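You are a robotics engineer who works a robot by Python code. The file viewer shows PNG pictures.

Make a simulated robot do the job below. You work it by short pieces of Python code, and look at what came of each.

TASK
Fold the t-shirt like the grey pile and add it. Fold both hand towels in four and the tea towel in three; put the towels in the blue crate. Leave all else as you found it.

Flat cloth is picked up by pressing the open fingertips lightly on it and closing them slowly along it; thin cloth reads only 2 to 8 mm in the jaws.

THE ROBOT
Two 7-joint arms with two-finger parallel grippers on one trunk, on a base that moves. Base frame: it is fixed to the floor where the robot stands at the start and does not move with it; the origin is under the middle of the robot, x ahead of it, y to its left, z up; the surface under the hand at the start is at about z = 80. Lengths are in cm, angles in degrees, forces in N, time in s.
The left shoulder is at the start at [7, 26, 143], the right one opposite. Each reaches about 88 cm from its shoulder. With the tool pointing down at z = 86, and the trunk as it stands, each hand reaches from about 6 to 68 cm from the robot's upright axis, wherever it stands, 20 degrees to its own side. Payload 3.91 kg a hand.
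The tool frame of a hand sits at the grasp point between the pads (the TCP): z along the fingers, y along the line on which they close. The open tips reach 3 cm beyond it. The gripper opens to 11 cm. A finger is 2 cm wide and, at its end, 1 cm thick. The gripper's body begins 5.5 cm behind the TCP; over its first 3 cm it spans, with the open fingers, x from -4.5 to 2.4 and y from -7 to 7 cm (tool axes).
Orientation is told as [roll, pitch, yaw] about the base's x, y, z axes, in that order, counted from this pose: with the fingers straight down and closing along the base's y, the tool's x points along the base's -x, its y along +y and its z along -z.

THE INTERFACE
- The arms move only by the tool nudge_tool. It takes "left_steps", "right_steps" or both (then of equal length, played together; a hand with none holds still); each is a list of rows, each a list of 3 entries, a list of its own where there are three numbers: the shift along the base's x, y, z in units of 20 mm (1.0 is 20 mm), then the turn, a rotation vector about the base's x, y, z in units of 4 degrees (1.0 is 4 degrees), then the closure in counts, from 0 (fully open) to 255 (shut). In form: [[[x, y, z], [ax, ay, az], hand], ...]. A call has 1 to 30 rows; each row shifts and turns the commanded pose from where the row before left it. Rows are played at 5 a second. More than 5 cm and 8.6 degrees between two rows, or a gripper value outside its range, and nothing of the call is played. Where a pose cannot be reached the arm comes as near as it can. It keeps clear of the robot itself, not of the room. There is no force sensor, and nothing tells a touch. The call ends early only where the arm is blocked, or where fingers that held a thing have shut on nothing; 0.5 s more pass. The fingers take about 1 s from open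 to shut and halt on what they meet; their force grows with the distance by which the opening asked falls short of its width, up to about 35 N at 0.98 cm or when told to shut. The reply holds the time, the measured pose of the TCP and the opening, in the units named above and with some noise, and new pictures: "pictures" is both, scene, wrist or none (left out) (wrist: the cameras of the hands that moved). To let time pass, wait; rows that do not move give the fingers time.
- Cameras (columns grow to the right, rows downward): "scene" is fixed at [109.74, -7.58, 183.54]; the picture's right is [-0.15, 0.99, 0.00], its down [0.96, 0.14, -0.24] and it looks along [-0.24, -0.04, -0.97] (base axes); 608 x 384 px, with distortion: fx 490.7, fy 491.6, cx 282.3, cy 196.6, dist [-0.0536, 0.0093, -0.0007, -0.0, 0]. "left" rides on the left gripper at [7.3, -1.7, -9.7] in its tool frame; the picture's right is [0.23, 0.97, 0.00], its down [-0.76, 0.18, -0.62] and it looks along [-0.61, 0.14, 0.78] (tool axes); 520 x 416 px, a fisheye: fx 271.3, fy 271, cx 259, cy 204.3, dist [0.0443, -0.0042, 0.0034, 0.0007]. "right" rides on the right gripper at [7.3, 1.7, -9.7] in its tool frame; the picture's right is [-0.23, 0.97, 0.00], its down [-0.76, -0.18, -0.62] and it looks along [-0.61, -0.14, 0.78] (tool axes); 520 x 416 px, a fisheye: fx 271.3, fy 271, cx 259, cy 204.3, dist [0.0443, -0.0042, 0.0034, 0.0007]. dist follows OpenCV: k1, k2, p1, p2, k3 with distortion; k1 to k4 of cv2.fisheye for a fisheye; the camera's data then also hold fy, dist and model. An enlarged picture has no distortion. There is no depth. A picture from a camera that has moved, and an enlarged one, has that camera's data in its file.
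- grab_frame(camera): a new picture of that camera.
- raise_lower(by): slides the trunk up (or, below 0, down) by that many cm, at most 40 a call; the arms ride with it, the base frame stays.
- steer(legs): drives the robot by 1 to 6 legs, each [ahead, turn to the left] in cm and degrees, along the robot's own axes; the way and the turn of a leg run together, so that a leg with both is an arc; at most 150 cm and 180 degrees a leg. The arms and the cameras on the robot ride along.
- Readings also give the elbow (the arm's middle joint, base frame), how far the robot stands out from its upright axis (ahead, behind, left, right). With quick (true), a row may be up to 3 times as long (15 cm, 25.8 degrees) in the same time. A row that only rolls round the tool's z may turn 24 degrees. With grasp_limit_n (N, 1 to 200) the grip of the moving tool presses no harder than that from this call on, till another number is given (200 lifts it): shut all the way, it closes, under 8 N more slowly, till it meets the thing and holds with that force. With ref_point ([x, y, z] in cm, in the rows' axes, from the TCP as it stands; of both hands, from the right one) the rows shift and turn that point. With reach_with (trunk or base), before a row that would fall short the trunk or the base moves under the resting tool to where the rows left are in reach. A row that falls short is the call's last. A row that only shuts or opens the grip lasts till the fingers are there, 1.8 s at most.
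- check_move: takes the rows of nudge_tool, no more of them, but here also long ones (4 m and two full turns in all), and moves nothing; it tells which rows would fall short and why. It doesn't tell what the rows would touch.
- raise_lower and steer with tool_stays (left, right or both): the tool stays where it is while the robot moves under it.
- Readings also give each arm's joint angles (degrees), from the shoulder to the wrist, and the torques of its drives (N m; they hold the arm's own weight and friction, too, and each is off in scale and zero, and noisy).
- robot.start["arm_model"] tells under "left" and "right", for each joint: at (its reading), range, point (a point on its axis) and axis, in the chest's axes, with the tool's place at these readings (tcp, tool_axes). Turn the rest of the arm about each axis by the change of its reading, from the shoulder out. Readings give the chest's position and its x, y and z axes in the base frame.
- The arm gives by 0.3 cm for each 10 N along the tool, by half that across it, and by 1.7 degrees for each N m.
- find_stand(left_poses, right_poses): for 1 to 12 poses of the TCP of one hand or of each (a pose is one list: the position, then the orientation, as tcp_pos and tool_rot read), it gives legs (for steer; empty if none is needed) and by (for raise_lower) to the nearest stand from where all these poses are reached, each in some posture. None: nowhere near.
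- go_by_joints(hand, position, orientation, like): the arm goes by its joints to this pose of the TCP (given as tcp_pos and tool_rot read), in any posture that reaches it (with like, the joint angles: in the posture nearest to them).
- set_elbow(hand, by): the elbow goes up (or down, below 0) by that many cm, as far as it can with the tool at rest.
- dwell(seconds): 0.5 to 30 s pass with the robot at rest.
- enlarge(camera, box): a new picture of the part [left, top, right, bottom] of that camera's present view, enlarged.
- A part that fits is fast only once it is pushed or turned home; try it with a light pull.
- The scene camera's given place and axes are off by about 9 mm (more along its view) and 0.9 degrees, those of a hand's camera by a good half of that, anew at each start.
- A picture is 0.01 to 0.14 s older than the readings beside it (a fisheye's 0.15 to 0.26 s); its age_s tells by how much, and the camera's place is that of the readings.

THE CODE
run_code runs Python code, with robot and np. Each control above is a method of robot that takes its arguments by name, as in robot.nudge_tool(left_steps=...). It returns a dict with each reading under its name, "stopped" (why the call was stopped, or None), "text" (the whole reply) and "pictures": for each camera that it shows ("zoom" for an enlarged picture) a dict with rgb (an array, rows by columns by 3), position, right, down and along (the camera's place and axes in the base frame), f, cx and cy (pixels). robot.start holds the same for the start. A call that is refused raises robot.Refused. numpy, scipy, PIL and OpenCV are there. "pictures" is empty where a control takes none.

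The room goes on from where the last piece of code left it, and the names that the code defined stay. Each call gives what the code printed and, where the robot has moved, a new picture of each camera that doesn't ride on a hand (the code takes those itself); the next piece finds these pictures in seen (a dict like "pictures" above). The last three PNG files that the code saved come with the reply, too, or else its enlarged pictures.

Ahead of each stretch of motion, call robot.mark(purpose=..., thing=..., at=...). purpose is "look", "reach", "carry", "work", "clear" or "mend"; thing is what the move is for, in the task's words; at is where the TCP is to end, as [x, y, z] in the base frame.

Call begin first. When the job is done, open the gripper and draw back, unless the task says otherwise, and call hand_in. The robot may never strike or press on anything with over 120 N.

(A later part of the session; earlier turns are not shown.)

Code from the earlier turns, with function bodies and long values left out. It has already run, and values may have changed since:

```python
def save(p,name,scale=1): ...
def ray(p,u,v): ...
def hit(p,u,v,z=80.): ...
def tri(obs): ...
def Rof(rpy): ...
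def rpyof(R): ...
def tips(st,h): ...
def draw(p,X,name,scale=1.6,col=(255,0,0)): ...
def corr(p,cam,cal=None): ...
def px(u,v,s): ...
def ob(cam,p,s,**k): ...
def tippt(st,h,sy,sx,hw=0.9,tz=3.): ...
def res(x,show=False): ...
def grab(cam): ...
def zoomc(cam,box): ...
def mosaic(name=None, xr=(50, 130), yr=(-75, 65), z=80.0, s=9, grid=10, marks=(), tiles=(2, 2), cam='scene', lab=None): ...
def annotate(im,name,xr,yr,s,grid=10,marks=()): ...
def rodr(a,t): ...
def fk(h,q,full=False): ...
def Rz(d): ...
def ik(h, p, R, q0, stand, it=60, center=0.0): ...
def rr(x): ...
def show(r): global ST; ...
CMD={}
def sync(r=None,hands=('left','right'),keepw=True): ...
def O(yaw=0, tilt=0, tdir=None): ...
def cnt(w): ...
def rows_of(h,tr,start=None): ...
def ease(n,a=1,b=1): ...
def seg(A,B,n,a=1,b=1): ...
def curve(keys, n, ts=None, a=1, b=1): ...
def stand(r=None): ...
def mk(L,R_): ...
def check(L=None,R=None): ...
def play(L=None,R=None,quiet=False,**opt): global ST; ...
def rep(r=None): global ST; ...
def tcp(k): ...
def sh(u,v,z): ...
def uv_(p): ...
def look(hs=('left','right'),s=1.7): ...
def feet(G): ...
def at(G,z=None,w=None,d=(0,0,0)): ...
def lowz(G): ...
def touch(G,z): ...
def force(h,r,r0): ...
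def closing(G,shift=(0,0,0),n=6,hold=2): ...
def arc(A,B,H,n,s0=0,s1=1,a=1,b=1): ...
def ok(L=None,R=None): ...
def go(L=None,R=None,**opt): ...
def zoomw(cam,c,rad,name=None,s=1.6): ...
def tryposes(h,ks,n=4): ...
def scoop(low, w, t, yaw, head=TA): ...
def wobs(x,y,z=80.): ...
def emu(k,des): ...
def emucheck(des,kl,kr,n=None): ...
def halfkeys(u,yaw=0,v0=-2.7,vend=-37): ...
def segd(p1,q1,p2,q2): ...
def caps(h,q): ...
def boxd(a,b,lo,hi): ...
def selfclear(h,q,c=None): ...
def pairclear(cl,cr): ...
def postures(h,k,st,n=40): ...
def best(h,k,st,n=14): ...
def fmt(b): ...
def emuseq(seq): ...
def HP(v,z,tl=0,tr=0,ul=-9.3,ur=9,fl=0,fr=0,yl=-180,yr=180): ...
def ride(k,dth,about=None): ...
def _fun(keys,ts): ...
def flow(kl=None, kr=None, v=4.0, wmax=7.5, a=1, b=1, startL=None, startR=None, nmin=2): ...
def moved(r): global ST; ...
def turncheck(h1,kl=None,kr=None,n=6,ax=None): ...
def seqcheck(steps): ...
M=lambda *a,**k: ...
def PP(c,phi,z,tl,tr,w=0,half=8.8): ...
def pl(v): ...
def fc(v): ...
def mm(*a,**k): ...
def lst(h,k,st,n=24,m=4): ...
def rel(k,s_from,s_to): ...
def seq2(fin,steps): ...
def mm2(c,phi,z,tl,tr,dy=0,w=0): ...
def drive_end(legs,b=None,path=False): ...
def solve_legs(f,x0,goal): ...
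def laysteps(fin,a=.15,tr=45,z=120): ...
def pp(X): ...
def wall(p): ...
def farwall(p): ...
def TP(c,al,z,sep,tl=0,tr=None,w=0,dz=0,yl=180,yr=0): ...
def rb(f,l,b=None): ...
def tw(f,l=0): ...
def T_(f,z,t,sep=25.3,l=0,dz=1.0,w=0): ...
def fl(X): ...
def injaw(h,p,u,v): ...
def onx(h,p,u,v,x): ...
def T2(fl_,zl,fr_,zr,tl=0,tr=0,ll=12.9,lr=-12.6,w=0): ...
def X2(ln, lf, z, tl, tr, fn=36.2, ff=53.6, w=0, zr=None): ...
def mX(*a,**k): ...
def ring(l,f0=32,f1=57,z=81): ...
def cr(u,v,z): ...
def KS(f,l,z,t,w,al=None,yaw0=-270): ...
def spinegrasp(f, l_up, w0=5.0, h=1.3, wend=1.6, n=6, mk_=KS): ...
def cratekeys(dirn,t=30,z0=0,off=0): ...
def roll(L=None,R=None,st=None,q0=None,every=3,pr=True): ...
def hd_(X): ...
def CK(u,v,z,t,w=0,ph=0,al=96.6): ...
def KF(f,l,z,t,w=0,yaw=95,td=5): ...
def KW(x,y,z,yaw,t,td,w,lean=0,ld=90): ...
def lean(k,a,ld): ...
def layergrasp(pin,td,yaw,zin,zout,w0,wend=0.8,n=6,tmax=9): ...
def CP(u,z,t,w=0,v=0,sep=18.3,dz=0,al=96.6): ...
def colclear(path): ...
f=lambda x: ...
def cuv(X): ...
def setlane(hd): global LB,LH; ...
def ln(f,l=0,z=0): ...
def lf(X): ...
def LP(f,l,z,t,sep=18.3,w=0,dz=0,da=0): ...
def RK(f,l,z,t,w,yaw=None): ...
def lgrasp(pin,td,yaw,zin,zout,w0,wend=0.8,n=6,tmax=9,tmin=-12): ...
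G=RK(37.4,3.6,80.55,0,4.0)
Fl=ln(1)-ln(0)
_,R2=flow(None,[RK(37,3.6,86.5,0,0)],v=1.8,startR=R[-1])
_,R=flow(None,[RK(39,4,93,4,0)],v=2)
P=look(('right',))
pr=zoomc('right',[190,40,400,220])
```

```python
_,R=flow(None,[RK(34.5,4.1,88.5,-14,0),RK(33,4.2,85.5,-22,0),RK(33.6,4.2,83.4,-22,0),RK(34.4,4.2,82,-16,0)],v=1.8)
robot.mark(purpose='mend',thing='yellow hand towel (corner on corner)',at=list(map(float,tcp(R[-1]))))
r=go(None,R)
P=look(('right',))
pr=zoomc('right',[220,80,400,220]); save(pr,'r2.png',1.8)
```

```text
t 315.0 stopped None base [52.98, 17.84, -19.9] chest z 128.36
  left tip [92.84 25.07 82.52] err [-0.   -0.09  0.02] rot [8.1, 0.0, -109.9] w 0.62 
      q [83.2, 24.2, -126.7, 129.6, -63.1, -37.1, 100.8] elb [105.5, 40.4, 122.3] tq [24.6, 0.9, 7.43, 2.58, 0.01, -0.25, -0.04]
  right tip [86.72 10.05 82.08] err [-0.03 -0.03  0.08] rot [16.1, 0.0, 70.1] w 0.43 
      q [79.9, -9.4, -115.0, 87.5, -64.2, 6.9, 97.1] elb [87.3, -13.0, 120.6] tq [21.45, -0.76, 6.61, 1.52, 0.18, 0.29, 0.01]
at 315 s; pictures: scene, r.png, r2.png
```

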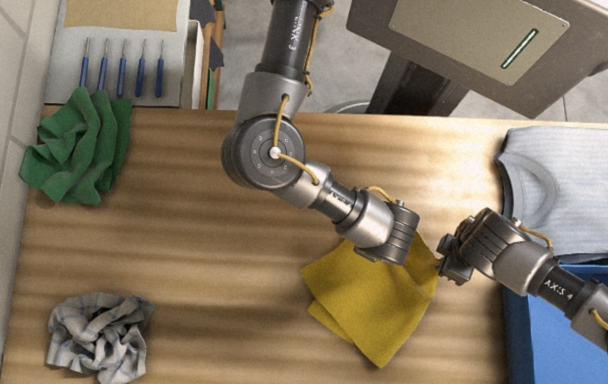

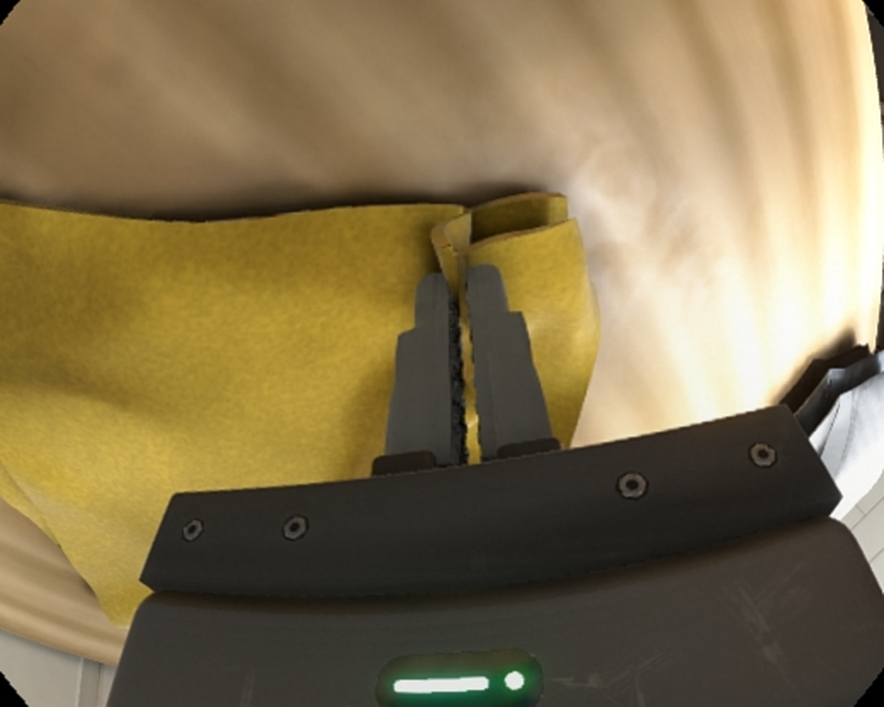

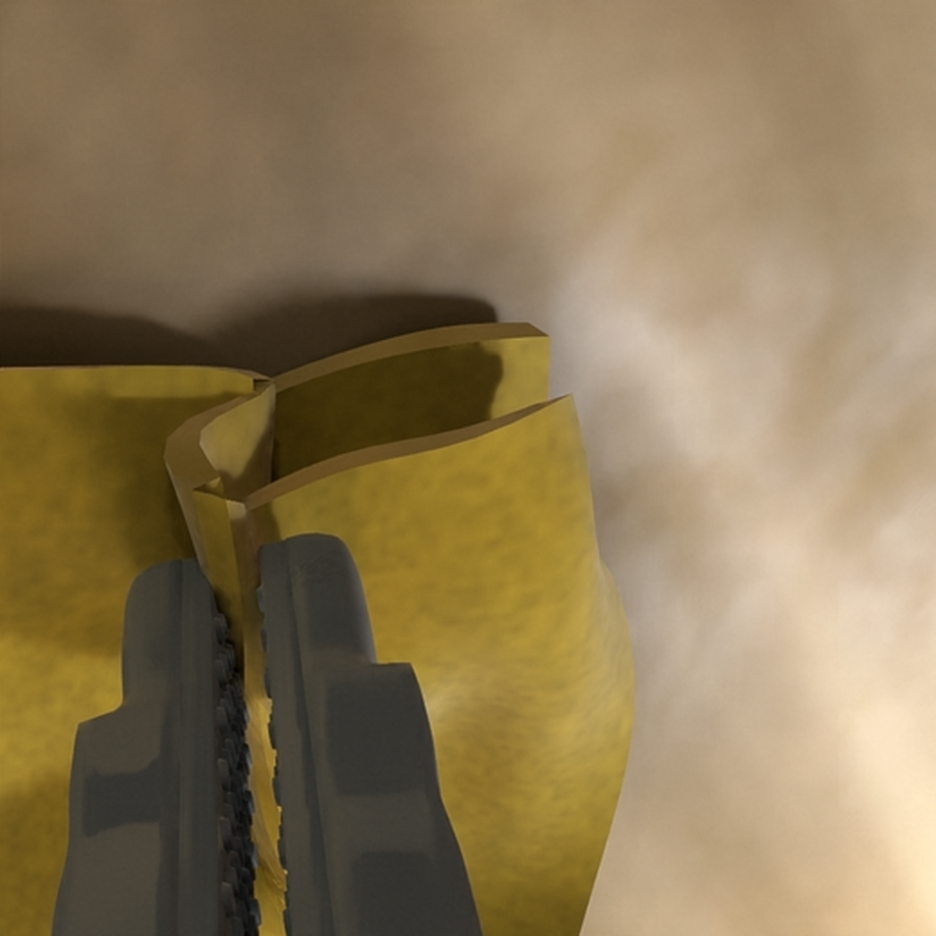

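```python
_,R=flow(None,[RK(35.8,4.2,82.2,-10,2.6),RK(36.8,4.2,83,-5,4.0),RK(35,4.3,85.3,2,4.6),RK(31.5,4.3,85,7,5)],v=1.6)
r=go(None,R)
P=look(('right',))
pr=zoomc('right',[170,80,350,220]); save(pr,'r2.png',1.8)
```

```text
t 317.1 stopped None base [52.98, 17.84, -19.9] chest z 128.19
  left tip [92.85 25.04 82.52] err [ 0.01 -0.12  0.02] rot [8.1, 0.0, -109.9] w 0.62 
      q [83.4, 24.2, -126.7, 129.9, -63.3, -37.0, 101.1] elb [105.5, 40.3, 122.3] tq [24.89, 0.02, 7.1, 2.45, -0.02, -0.19, -0.02]
  right tip [84.05 11.08 85.04] err [-0.01 -0.08  0.04] rot [-7.1, 0.1, 70.0] w 4.8 
      q [85.0, -17.6, -116.8, 110.1, -72.2, -18.7, 127.6] elb [88.0, -7.7, 123.7] tq [18.76, -0.83, 6.6, 1.71, -0.1, 0.1, 0.11]
at 317 s; pictures: scene, r.png, r2.png
```

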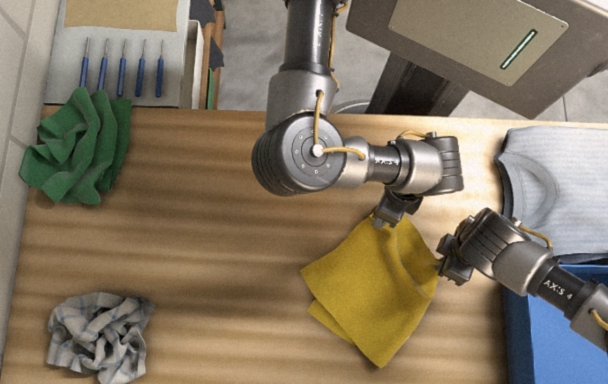

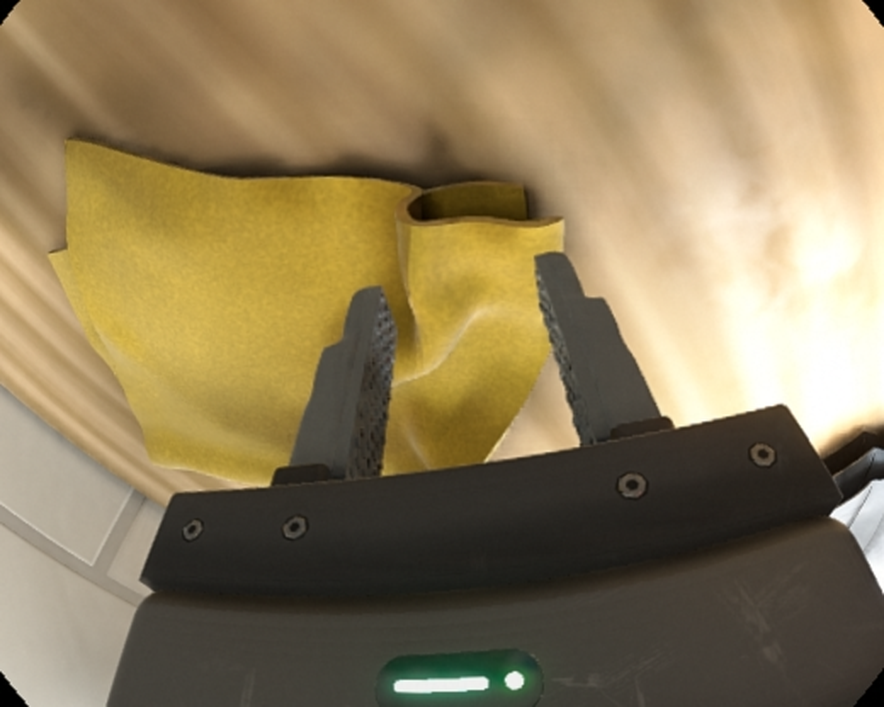

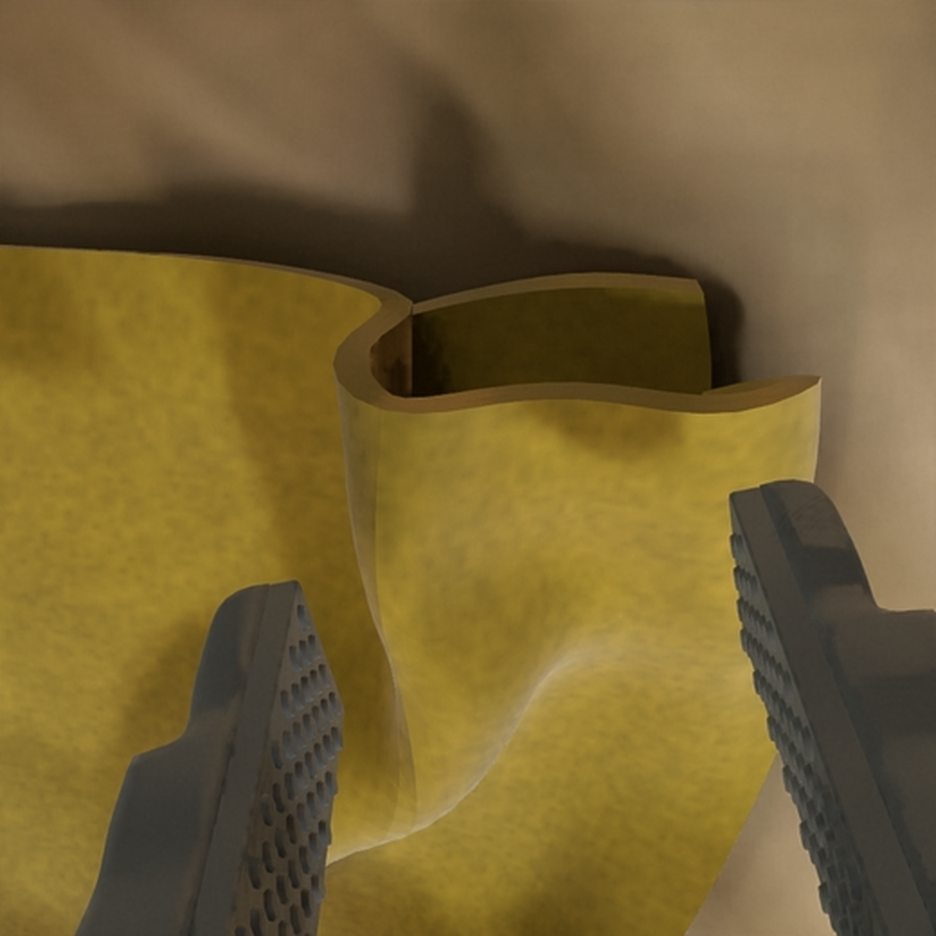

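```python
for n,uv,z in [('L1',(820,378),81.2),('L1',(820,378),81.8),('L2',(700,280),80.4),('loop',(335,370),82)]: print(n,lf(hit(pr,*px(*uv,1.8),z)))
G=RK(31.1,4.6,80.12,7,4.4)
_,R=flow(None,[RK(29.4,4.6,83.3,7,4.4),RK(29.5,4.6,81.7,7,4.4),RK(30.6,4.6,80.8,7,4.4),G],v=1.3)
R+=closing(G,Fl*1.75)
robot.mark(purpose='reach',thing='yellow hand towel (both open corners)',at=list(map(float,tcp(R[-1]))))
r=go(None,R)
P=look(('right',))
pr=zoomc('right',[210,100,340,210]); save(pr,'r2.png',1.8)
```

```text
L1 [27.8  3.7 81.2]
L1 [27.9  3.4 81.8]
L2 [29.2  2.4 80.4]
loop [33.9  2.2 82. ]
t 320.2 stopped None base [52.97, 17.84, -19.9] chest z 128.19
  left tip [92.77 25.08 82.55] err [-0.07 -0.07  0.05] rot [8.2, 0.0, -109.9] w 0.62 
      q [83.4, 24.2, -126.7, 129.8, -63.3, -37.0, 101.1] elb [105.5, 40.4, 122.3] tq [25.64, 0.09, 7.28, 2.39, -0.02, -0.22, -0.06]
  right tip [85.31 11.07 80.5 ] err [-0.12  0.09  0.38] rot [-7.3, 0.0, 70.1] w 0.82 
      q [79.5, -17.1, -120.9, 102.0, -68.3, -21.8, 119.6] elb [87.4, -8.0, 120.2] tq [17.39, 0.18, 5.28, 1.01, -0.14, -0.42, 0.01]
at 320 s; pictures: scene, r.png, r2.png
```

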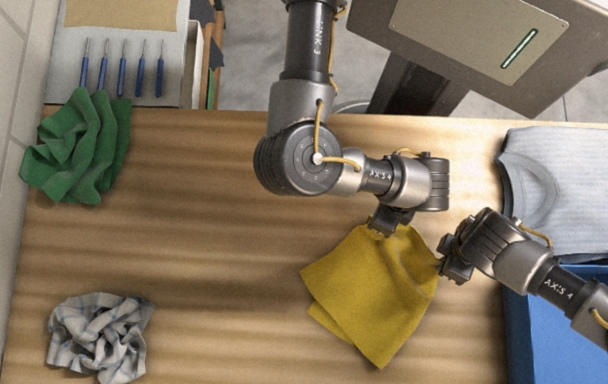

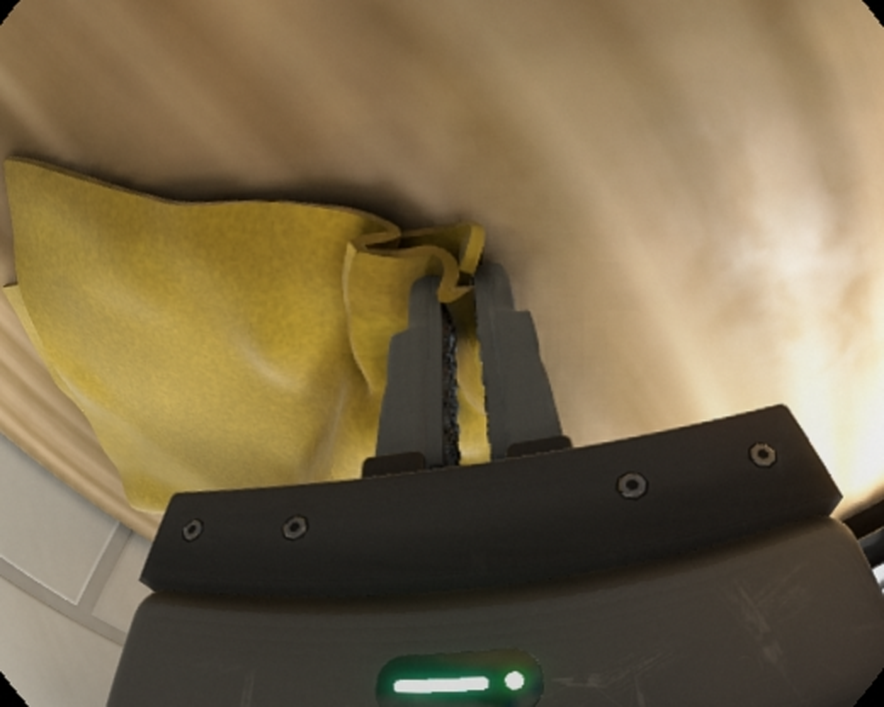

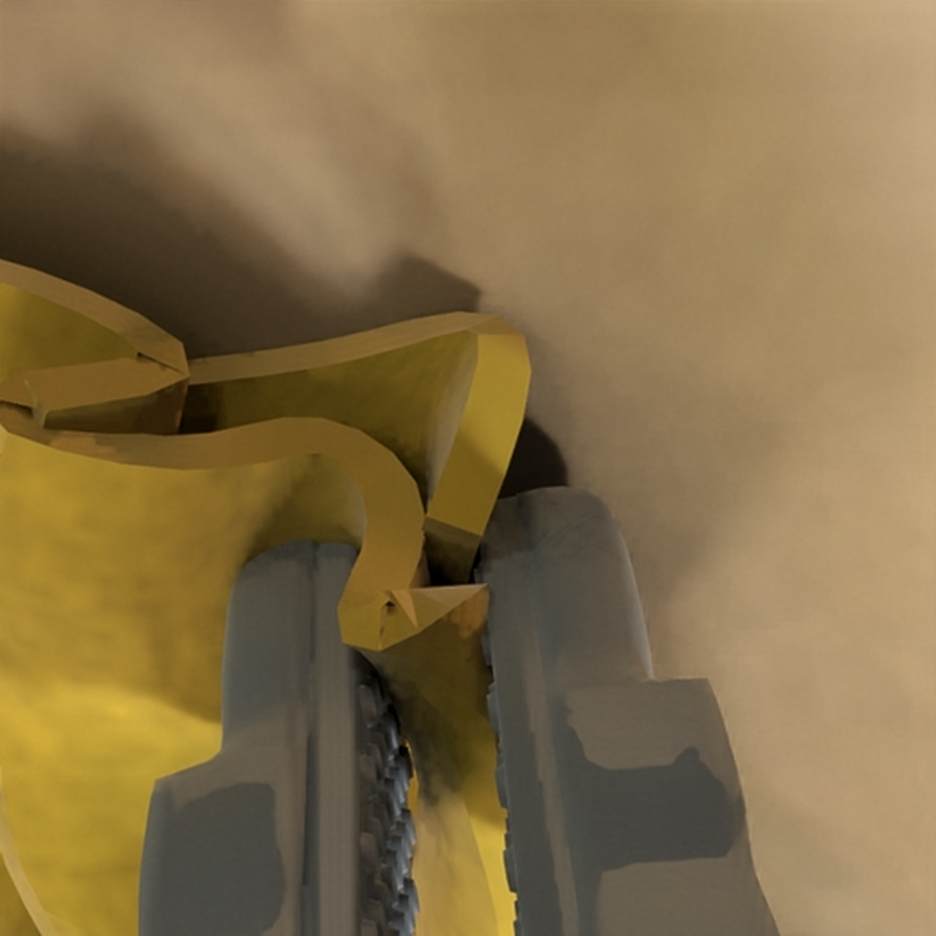

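```python
ks=[LP(36,12.4,86,8,16.8),LP(42,12,98,12,18.2),LP(52,10,112,22,18.3),LP(58,8,121,30,18.3,da=-14)]
L,R=flow([k[0] for k in ks],[k[1] for k in ks],v=3)
q=roll(L,R,pr=False)
robot.mark(purpose='carry',thing='yellow hand towel to the blue crate',at=list(map(float,tcp(L[-1]))))
r=go(L,R)
P=look()
pz=zoomw('scene',ln(58,2,95),14,'z.png',s=1.6)
```

```text
worst pair 2.2 wall 50.2
t 324.3 stopped None base [52.98, 17.84, -19.9] chest z 128.27
  left tip [115.28  13.13 120.95] err [-0.05 -0.08 -0.05] rot [29.9, -0.1, -123.9] w 0.62 
      q [126.9, 28.4, -109.3, 106.6, -66.4, 3.7, 65.6] elb [99.9, 44.7, 148.3] tq [27.47, -1.53, 10.85, -2.39, 0.48, -0.77, -0.06]
  right tip [105.13  -1.96 120.97] err [ 0.01  0.01 -0.03] rot [-30.1, 0.0, 56.4] w 0.67 
      q [133.7, -6.3, -112.9, 95.0, -71.3, 13.4, 111.6] elb [78.89, -11.9, 153.2] tq [20.06, 6.08, 4.72, -3.05, -0.43, -0.66, 0.05]
at 325 s; pictures: scene, l.png, r.png, z.png
```

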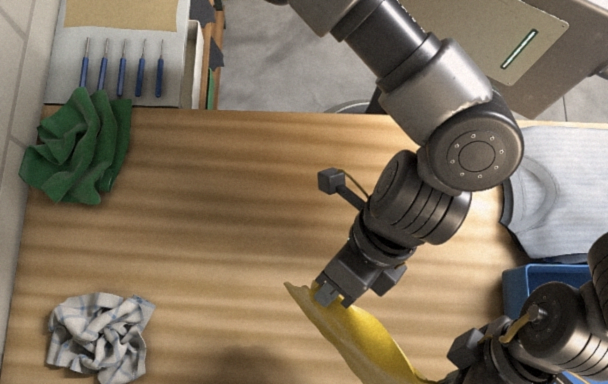

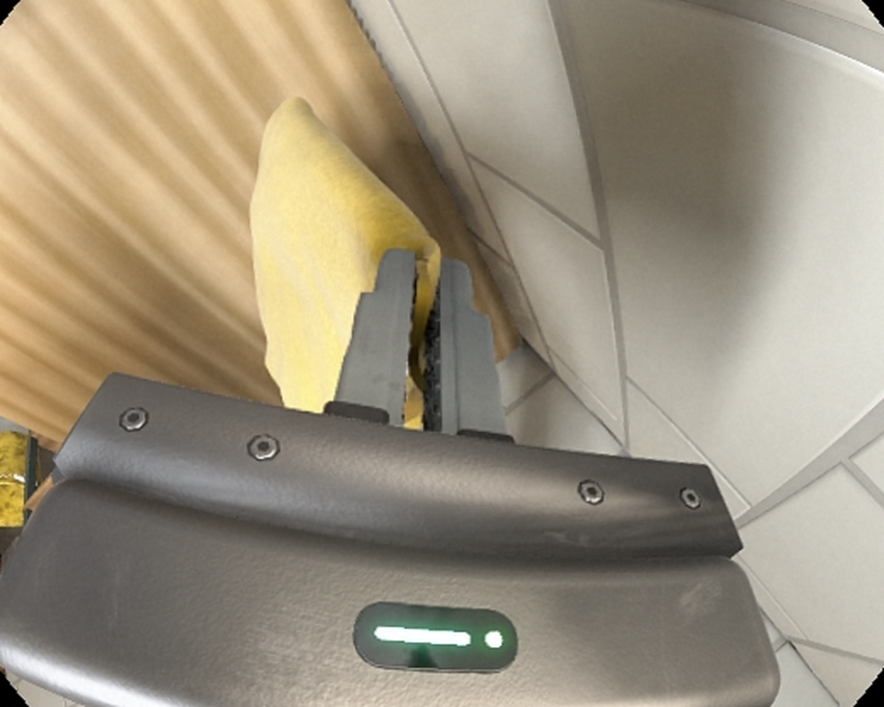

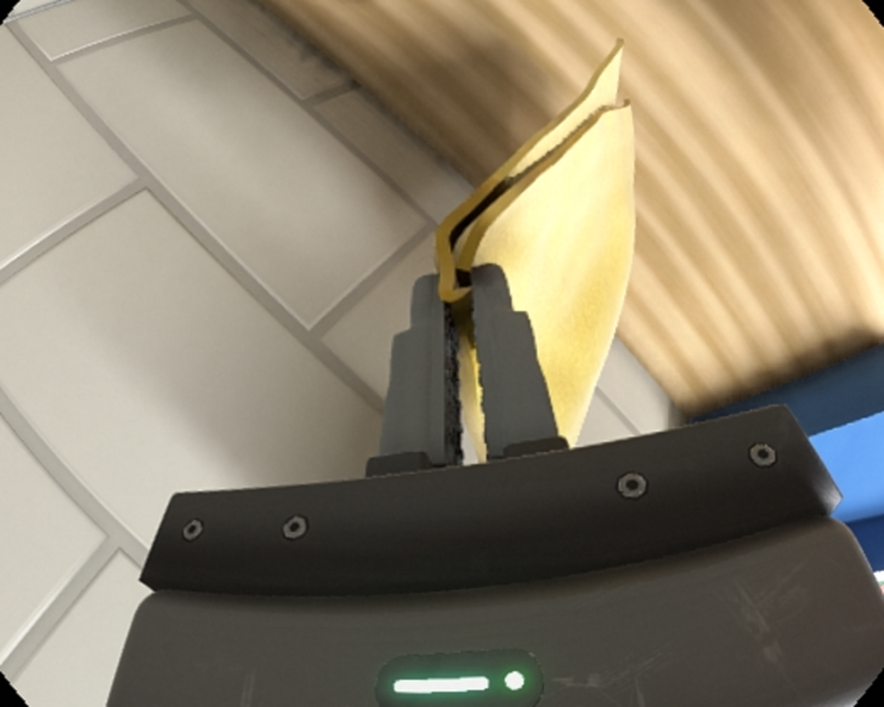

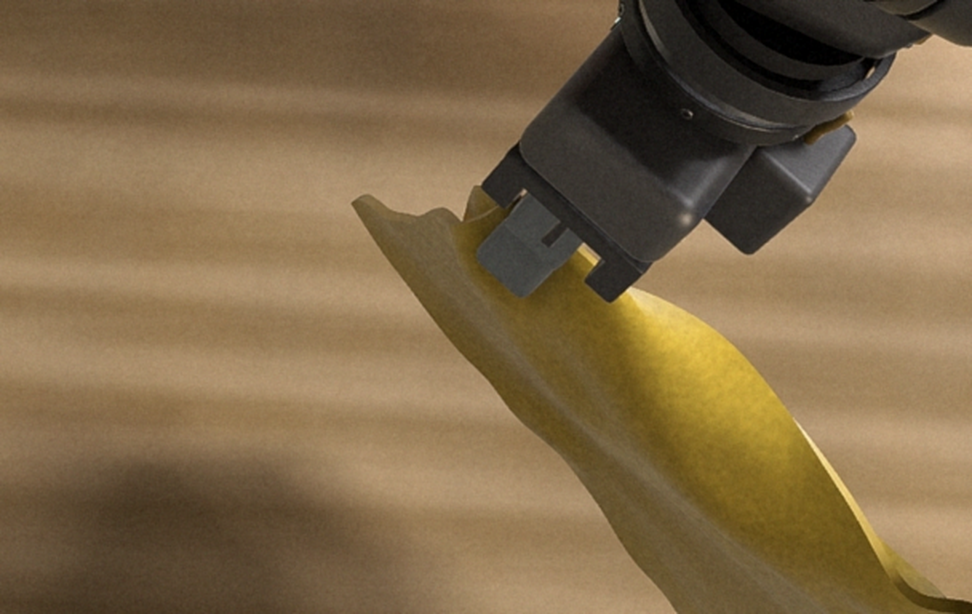

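```python
e_=CMD['left'][0]-CMD['right'][0]; e_/=np.linalg.norm(e_); n_=np.array([e_[1],-e_[0],0])
def loc(X): d=np.array(X)-CMD['right'][0]; return np.round([d@n_,d@e_,d[2]],1)
for a,b in [((621,39),(355,201)),((628,100),(474,187))]:
    X,e=tri([(P['right'],*px(*a,1.7)),(pz,*px(*b,1.6))]); print(loc(X),np.round(e,2))
for z in (93,95): print(loc(hit(P['left'],*px(297,97,1.7),z)))
for z in (92,94,96): print(z,loc(hit(P['right'],*px(621,39,1.7),z)),loc(hit(P['right'],*px(628,100,1.7),z)))
```

```text
[  0.1  -5.7 -28.9] [0.45 0.45]
[ -2.4  -2.6 -16.7] [0.1 0.1]
[  3.   18.6 -28. ]
[  2.4  19.  -26. ]
92 [ -0.   -5.3 -29. ] [ -0.1  -0.3 -29. ]
94 [ -0.4  -5.4 -27. ] [ -0.5  -0.7 -27. ]
96 [ -0.8  -5.6 -25. ] [ -0.9  -1.1 -25. ]
at 325 s; pictures: none, as the robot has not moved
```

```python
ks=[LP(45,11,116,16,18.3,da=-5),LP(36.5,12,110.5,6),LP(37,12,106.5,6),LP(49,12,94.5,16),LP(61,12,82.8,26)]
L,R=flow([k[0] for k in ks[:2]],[k[1] for k in ks[:2]],v=2.6)
L2,R2=flow([k[0] for k in ks[2:]],[k[1] for k in ks[2:]],v=2.8,startL=L[-1],startR=R[-1])
L+=L2; R+=R2
print(len(L),ok(L,R)); q=roll(L,R,every=6)
```

```text
27 True
5 pair 4.2 l elb [99, 47, 149] q [130, 32, -108, 128, -72, 11, 88] sc 7.2 e 0.0 r elb [79, -13, 153] q [132, -5, -105, 108, -69, 18, 118] sc 1.5 e 0.0 wall 54.4
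11 pair 4.2 l elb [93, 43, 157] q [145, 21, -140, 142, -39, 12, 105] sc 5.6 e 0.6 r elb [82, -13, 149] q [124, -6, -101, 118, -64, 18, 126] sc 1.5 e 0.0 wall 54.2
17 pair 4.2 l elb [102, 39, 146] q [123, 18, -143, 133, -42, -13, 100] sc 5.6 e 0.0 r elb [86, -12, 140] q [111, -10, -116, 109, -61, 0, 117] sc 1.3 e 0.0 wall 54.7
23 pair 3.9 l elb [106, 36, 133] q [101, 17, -145, 104, -34, -22, 81] sc 5.8 e 0.0 r elb [88, -11, 129] q [95, -14, -132, 80, -51, -11, 97] sc 1.1 e 0.0 wall 55.7
26 pair 4.0 l elb [106, 35, 129] q [95, 16, -145, 93, -30, -23, 75] sc 5.6 e 0.0 r elb [88, -10, 125] q [88, -16, -137, 68, -46, -11, 90] sc 0.8 e 0.0 wall 56.9
worst pair 3.9 wall 54.1
at 327 s; pictures: scene
```

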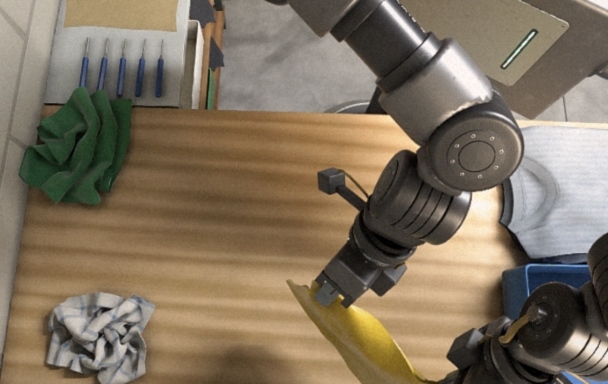

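```python
ks=[LP(46,8.5,116,16,18.3,da=-5),LP(37.5,9,110.5,6),LP(38,9,106.5,6),LP(50,9,94.5,16),LP(62,9,82.8,26)]
L,R=flow([k[0] for k in ks[:2]],[k[1] for k in ks[:2]],v=2.6)
L2,R2=flow([k[0] for k in ks[2:]],[k[1] for k in ks[2:]],v=2.8,startL=L[-1],startR=R[-1])
L+=L2; R+=R2
robot.mark(purpose='mend',thing='yellow hand towel (lay flat to square the corner)',at=list(map(float,tcp(R[-1]))))
r=go(L,R)
P=look()
pz=zoomw('scene',ln(48,7,81),20,'z.png',s=1.7)
```

```text
t 332.8 stopped None base [52.98, 17.84, -19.9] chest z 128.09
  left tip [117.4   13.63  82.83] err [-0.04 -0.17  0.03] rot [25.7, 0.0, -110.1] w 0.62 
      q [86.3, 19.4, -124.5, 87.8, -44.1, -26.0, 66.0] elb [105.7, 37.0, 124.0] tq [33.07, 0.7, 9.2, 0.07, 0.45, -0.67, 0.01]
  right tip [111.17  -3.45  82.86] err [-0.05 -0.04  0.06] rot [-25.9, 0.0, 70.0] w 0.62 
      q [84.2, -7.0, -123.6, 68.8, -52.3, -19.6, 78.9] elb [87.5, -14.9, 122.6] tq [25.63, -0.49, 5.69, -0.41, 0.35, -0.58, 0.03]
at 333 s; pictures: scene, l.png, r.png, z.png
```

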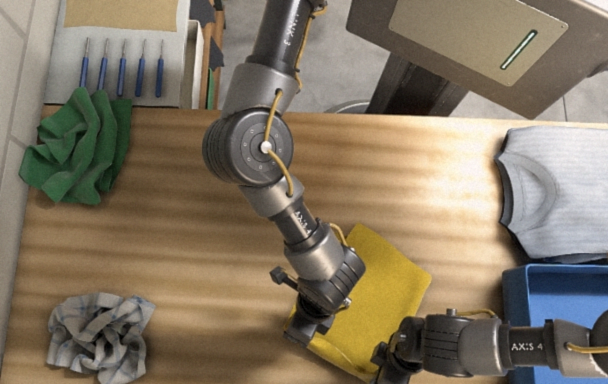

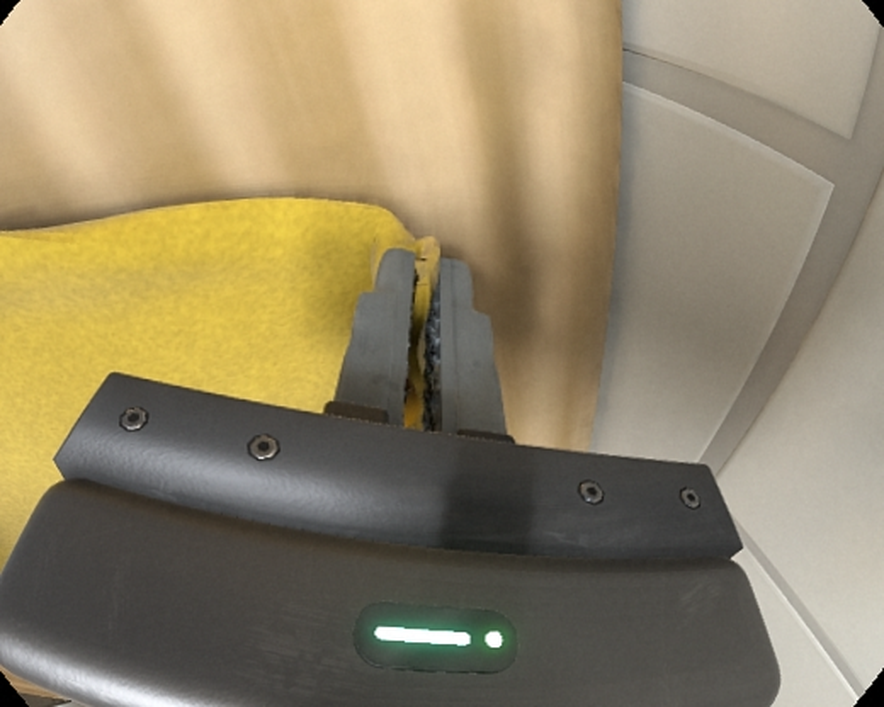

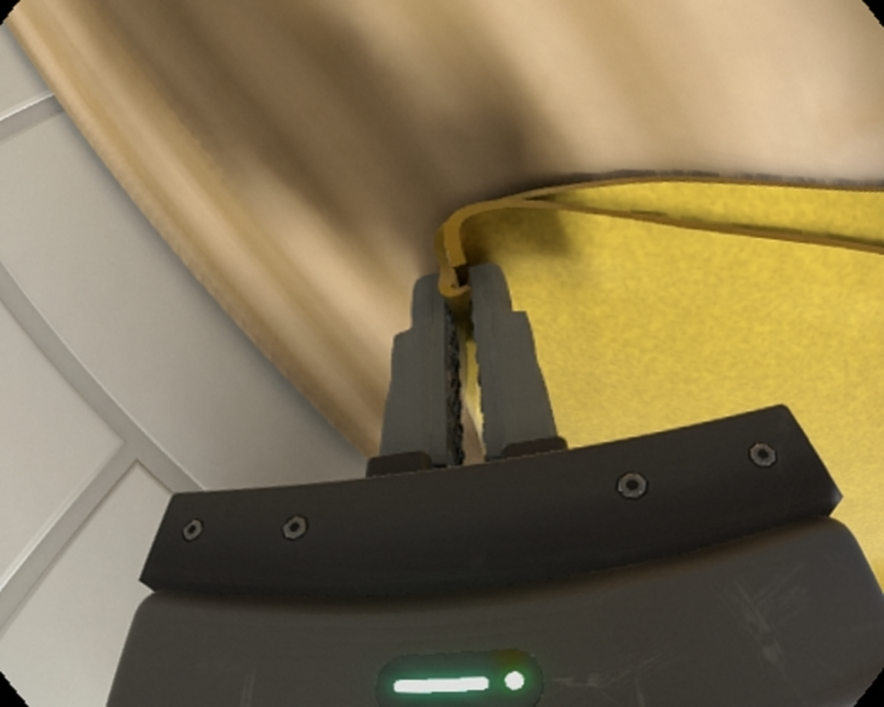

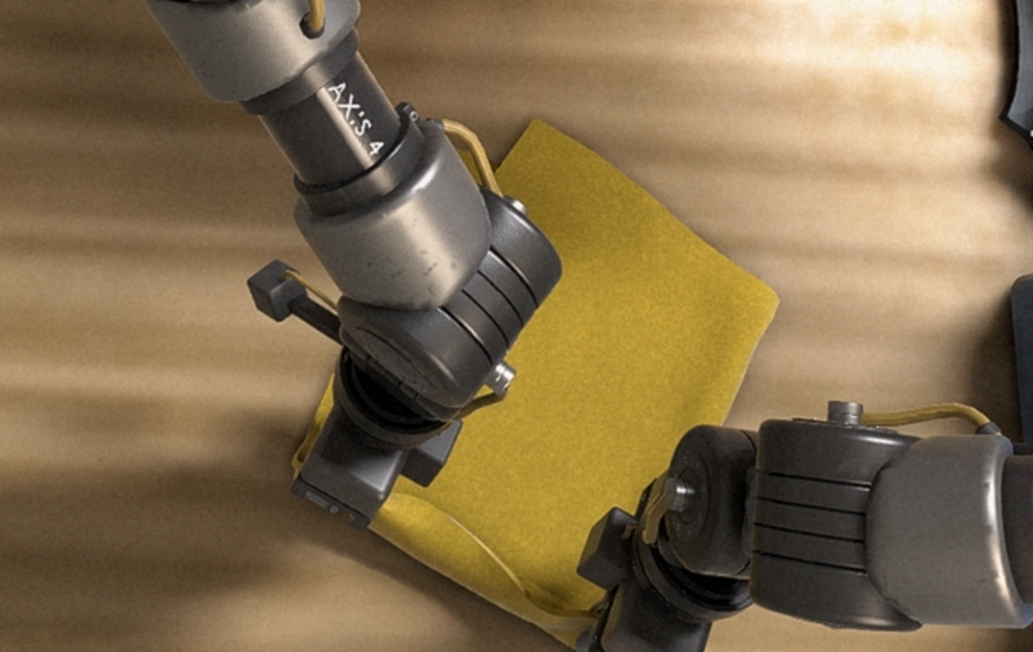

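```python
def LK(f,l,z,t,w): return (ln(f,l,z),O(LH+270,t,LH),w)
ks=[LP(63.2,9,82.9,26,w=2.6),LP(65.5,9,82.6,27,w=3.0),LP(68.3,9,82.6,28,w=3.0),LP(68.5,9,86,26,w=3.2),LP(56,9,91,16,w=3.6)]
kl=[k[0] for k in ks]+[LK(38,20,89,8,5)]; kr=[k[1] for k in ks]+[RK(36,1.5,86,7,3.6)]
L,R=flow(kl[:4],kr[:4],v=1.6,b=0); L2,R2=flow(kl[4:],kr[4:],v=3.5,startL=L[-1],startR=R[-1],a=0); L+=L2; R+=R2
q=roll(L,R,pr=False)
robot.mark(purpose='mend',thing='yellow hand towel (let go, go to the near corner)',at=list(map(float,tcp(R[-1]))))
r=go(L,R)
P=look()
pz=zoomw('scene',ln(52,7,81),20,'z.png',s=1.7)
```

```text
worst pair 3.9 wall 49.3
t 337.7 stopped None base [52.98, 17.84, -19.9] chest z 128.2
  left tip [95.46 23.59 89.03] err [-0.05 -0.12  0.03] rot [8.2, 0.0, -110.1] w 4.97 
      q [94.2, 24.4, -123.5, 133.4, -65.3, -26.2, 104.0] elb [106.0, 40.2, 129.11] tq [26.59, -0.17, 8.28, 1.49, 0.01, -0.2, -0.05]
  right tip [87.32  6.99 86.04] err [-0.01 -0.01  0.04] rot [-7.1, 0.1, 70.1] w 3.6 
      q [87.7, -10.5, -116.5, 109.9, -69.6, -17.0, 119.5] elb [88.1, -12.5, 125.3] tq [20.96, 0.93, 6.85, 1.7, 0.02, 0.07, 0.1]
at 338 s; pictures: scene, l.png, r.png, z.png
```

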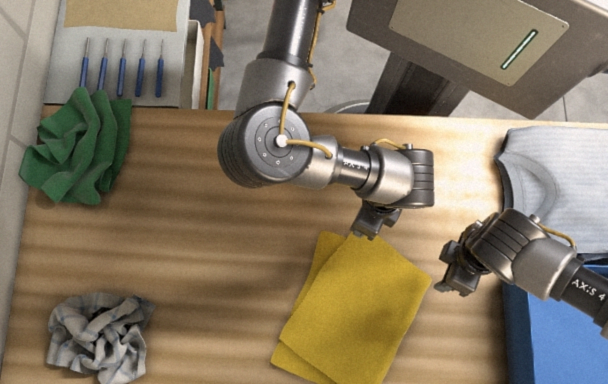

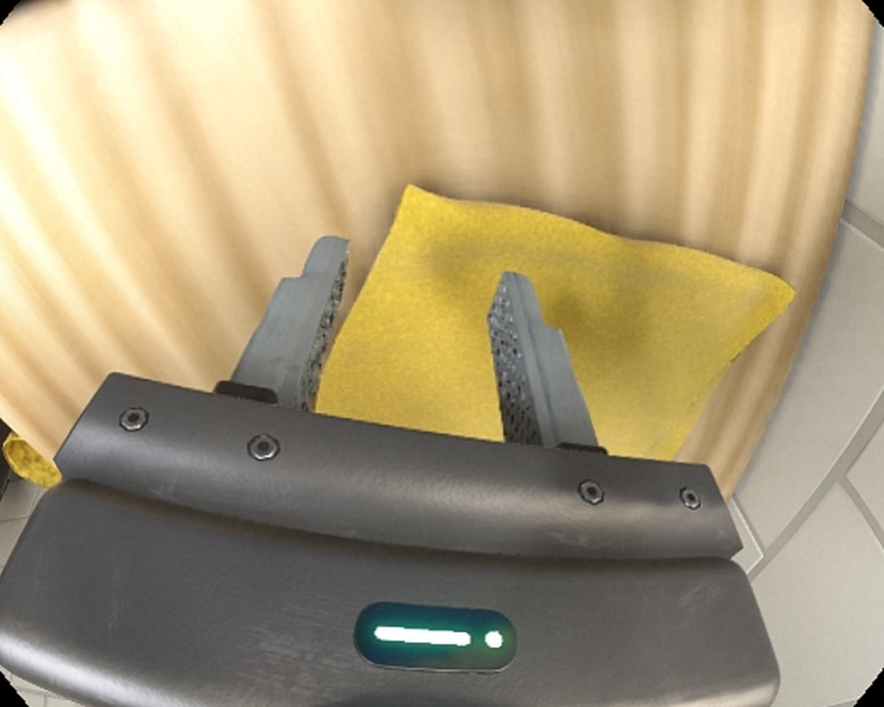

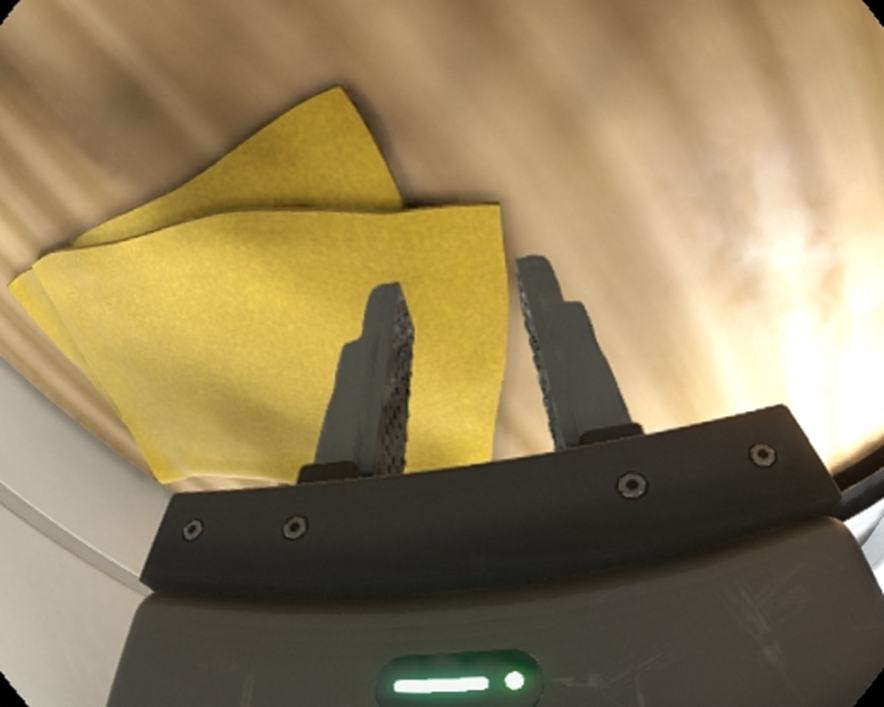

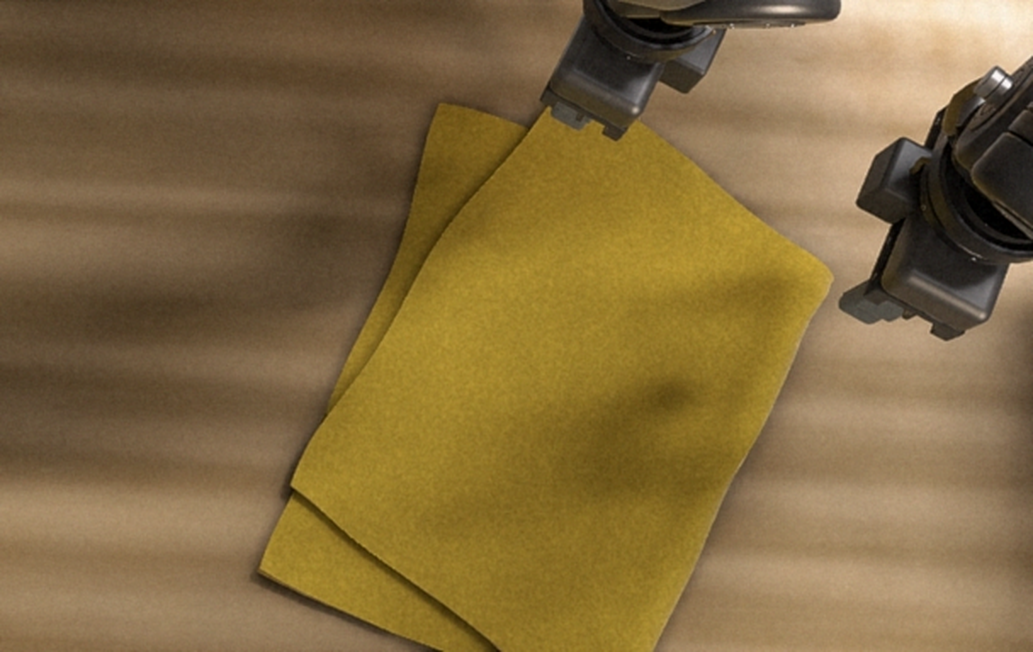

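```python
C={}
for n,a,b in [('L1n',(440,103),(339,86)),('L2f',(291,486),(33,264)),('L1f',(259,571),(9,286))]:
    X,e=tri([(pz,*px(*a,1.7)),(P['right'],*px(*b,1.7))]); C[n]=X; print(n,lf(X),np.round(e,2))
C['L2n']=hit(P['right'],*px(499,204,1.7),80.4); print('L2n',lf(C['L2n']))
X,e=tri([(pz,*px(833,277,1.7)),(P['left'],*px(411,185,1.7))]); C['Cn']=X; print('closed near',lf(X),e)
C['Cf']=hit(P['left'],*px(795,291,1.7),80.8); print('closed far',lf(C['Cf']))
for n,uv in [('L1 edge x L2',(402,208)),('L2 near edge',(508,300)),('L2 near edge',(495,455))]: print(n,lf(hit(P['right'],*px(*uv,1.7),80.4)))
for a,b in [('L1n','Cn'),('L2n','Cn'),('L1f','Cf'),('L2f','Cf'),('L1n','L1f'),('L2n','L2f'),('Cn','Cf')]: print(a,b,np.linalg.norm((C[a]-C[b])[:2]).round(1))
```

```text
L1n [39.9 -5.5 80.5] [0.02 0.02]
L2f [64.  -2.8 81. ] [0.05 0.05]
L1f [68.9 -2.1 81. ] [0.01 0.01]
L2n [34.8  0.7 80.4]
closed near [38.2 20.1 80.7] [np.float64(0.20423496556862092), np.float64(0.20423496556865073)]
closed far [68.4 19.2 80.8]
L1 edge x L2 [38.9  0.2 80.4]
L2 near edge [35.2  5.5 80.4]
L2 near edge [37.5 17.  80.4]
L1n Cn 25.6
L2n Cn 19.7
L1f Cf 21.4
L2f Cf 22.5
L1n L1f 29.2
L2n L2f 29.4
Cn Cf 30.2
at 338 s; pictures: none, as the robot has not moved
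```

```python
def RKa(f,l,z,t,w,a=0): return (ln(f,l,z),O(LH+90+a,t,LH+a),w)
G=RKa(36.45,2.5,80.08,6,3.8,-6)
_,R=flow(None,[at(G,82),G],v=1.8); R+=closing(G,Rz(-6)@Fl*1.55,n=5)
_,R2=flow(None,[RKa(38.6,2.6,84,6,0,-4),RKa(41,0.3,88.5,6,0,2),RKa(42,-3.2,85.5,6,0,6),RKa(42,-3.4,83.2,6,0,6)],v=1.8,startR=R[-1])
robot.mark(purpose='mend',thing='yellow hand towel (corner on corner)',at=list(map(float,tcp(R2[-1]))))
r=go(None,R+R2)
P=look()
pz=zoomw('scene',ln(52,7,81),20,'z.png',s=1.7)
```

```text
t 342.6 stopped None base [52.98, 17.84, -19.9] chest z 128.25
  left tip [95.46 23.58 89.03] err [-0.05 -0.13  0.03] rot [8.2, 0.0, -110.1] w 4.97 
      q [94.1, 24.4, -123.6, 133.3, -65.3, -26.3, 103.9] elb [106.0, 40.3, 129.1] tq [25.75, -0.79, 7.84, 1.41, -0.07, -0.25, -0.04]
  right tip [91.24  0.26 83.23] err [-0.07 -0.09  0.03] rot [-6.0, -0.1, 75.8] w 0.36 
      q [86.1, 0.1, -119.9, 103.8, -62.2, -16.6, 96.5] elb [86.7, -19.4, 124.2] tq [21.38, 0.36, 6.24, 2.19, 0.14, -0.04, -0.03]
at 343 s; pictures: scene, l.png, r.png, z.png
```

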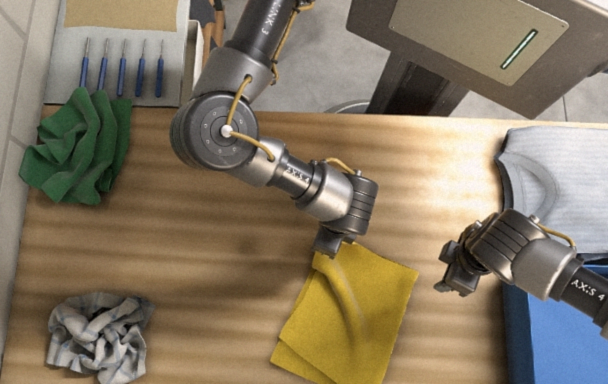

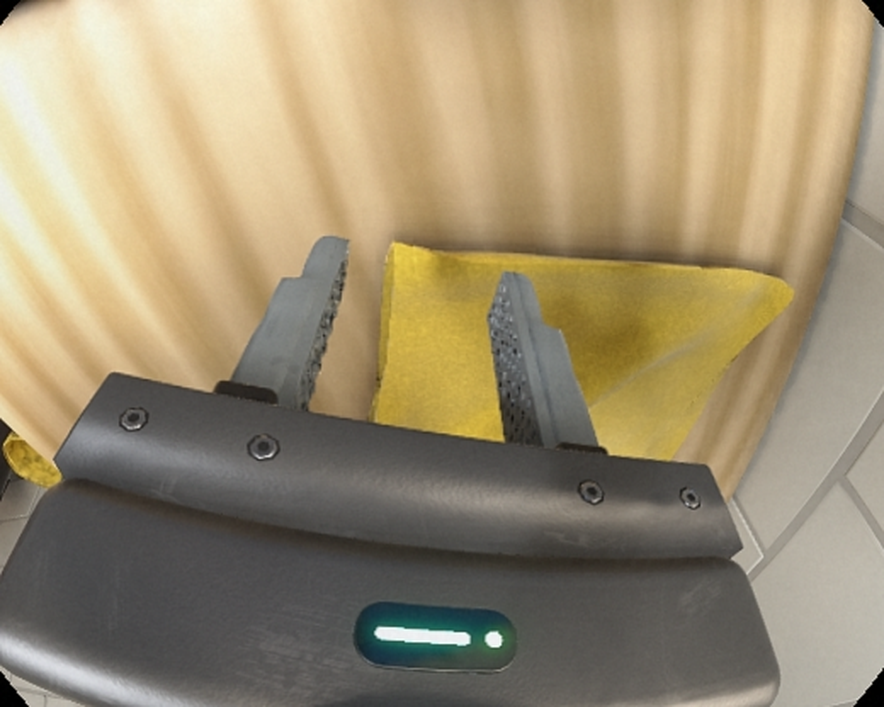

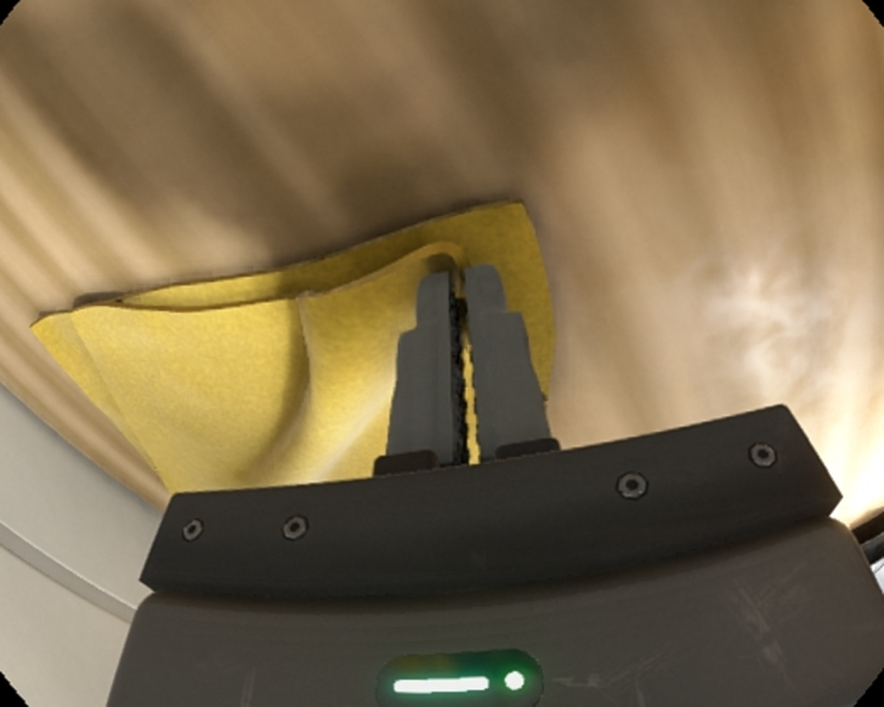

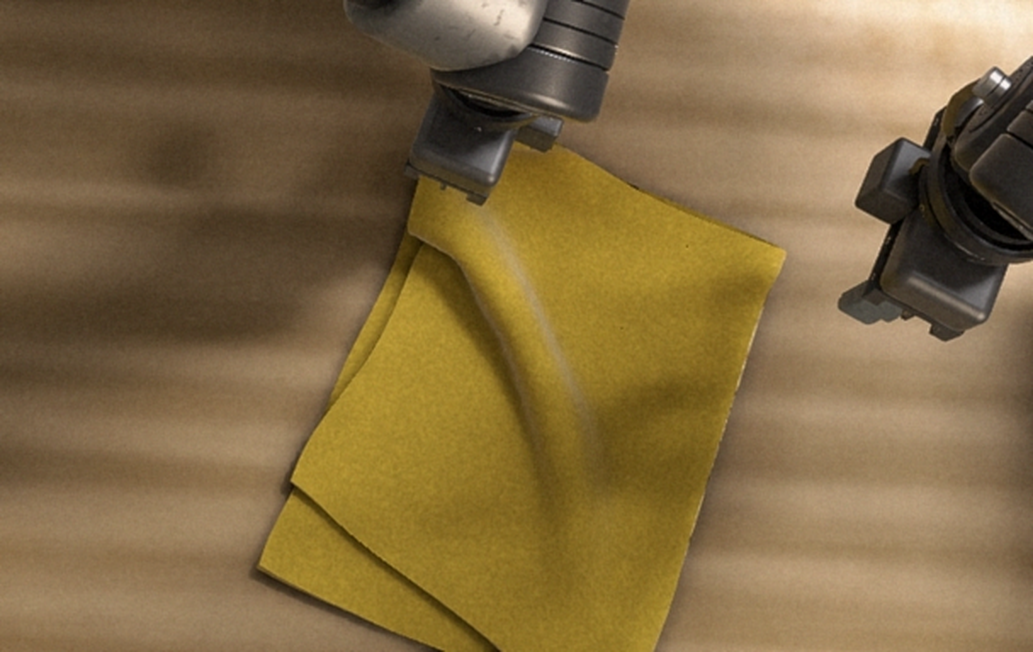

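```python
print('L1n',lf(hit(P['right'],*px(522,201,1.7),80.3)),'edge',lf(hit(P['right'],*px(553,330,1.7),80.3)))
X,e=tri([(pz,*px(786,249,1.7)),(P['left'],*px(392,242,1.7))]); print('closed near',lf(X),e)
pr=zoomc('right',[225,105,325,195]); save(pr,'r2.png',1.6)
print(lf(CMD['right'][0]))
```

```text
L1n [39.9 -5.5 80.3] edge [38.8  0.2 80.3]
closed near [37.9 16.9 80.5] [np.float64(0.11411105505054162), np.float64(0.11411105505050738)]
[42.  -3.4 83.2]
at 343 s; pictures: r2.png
```

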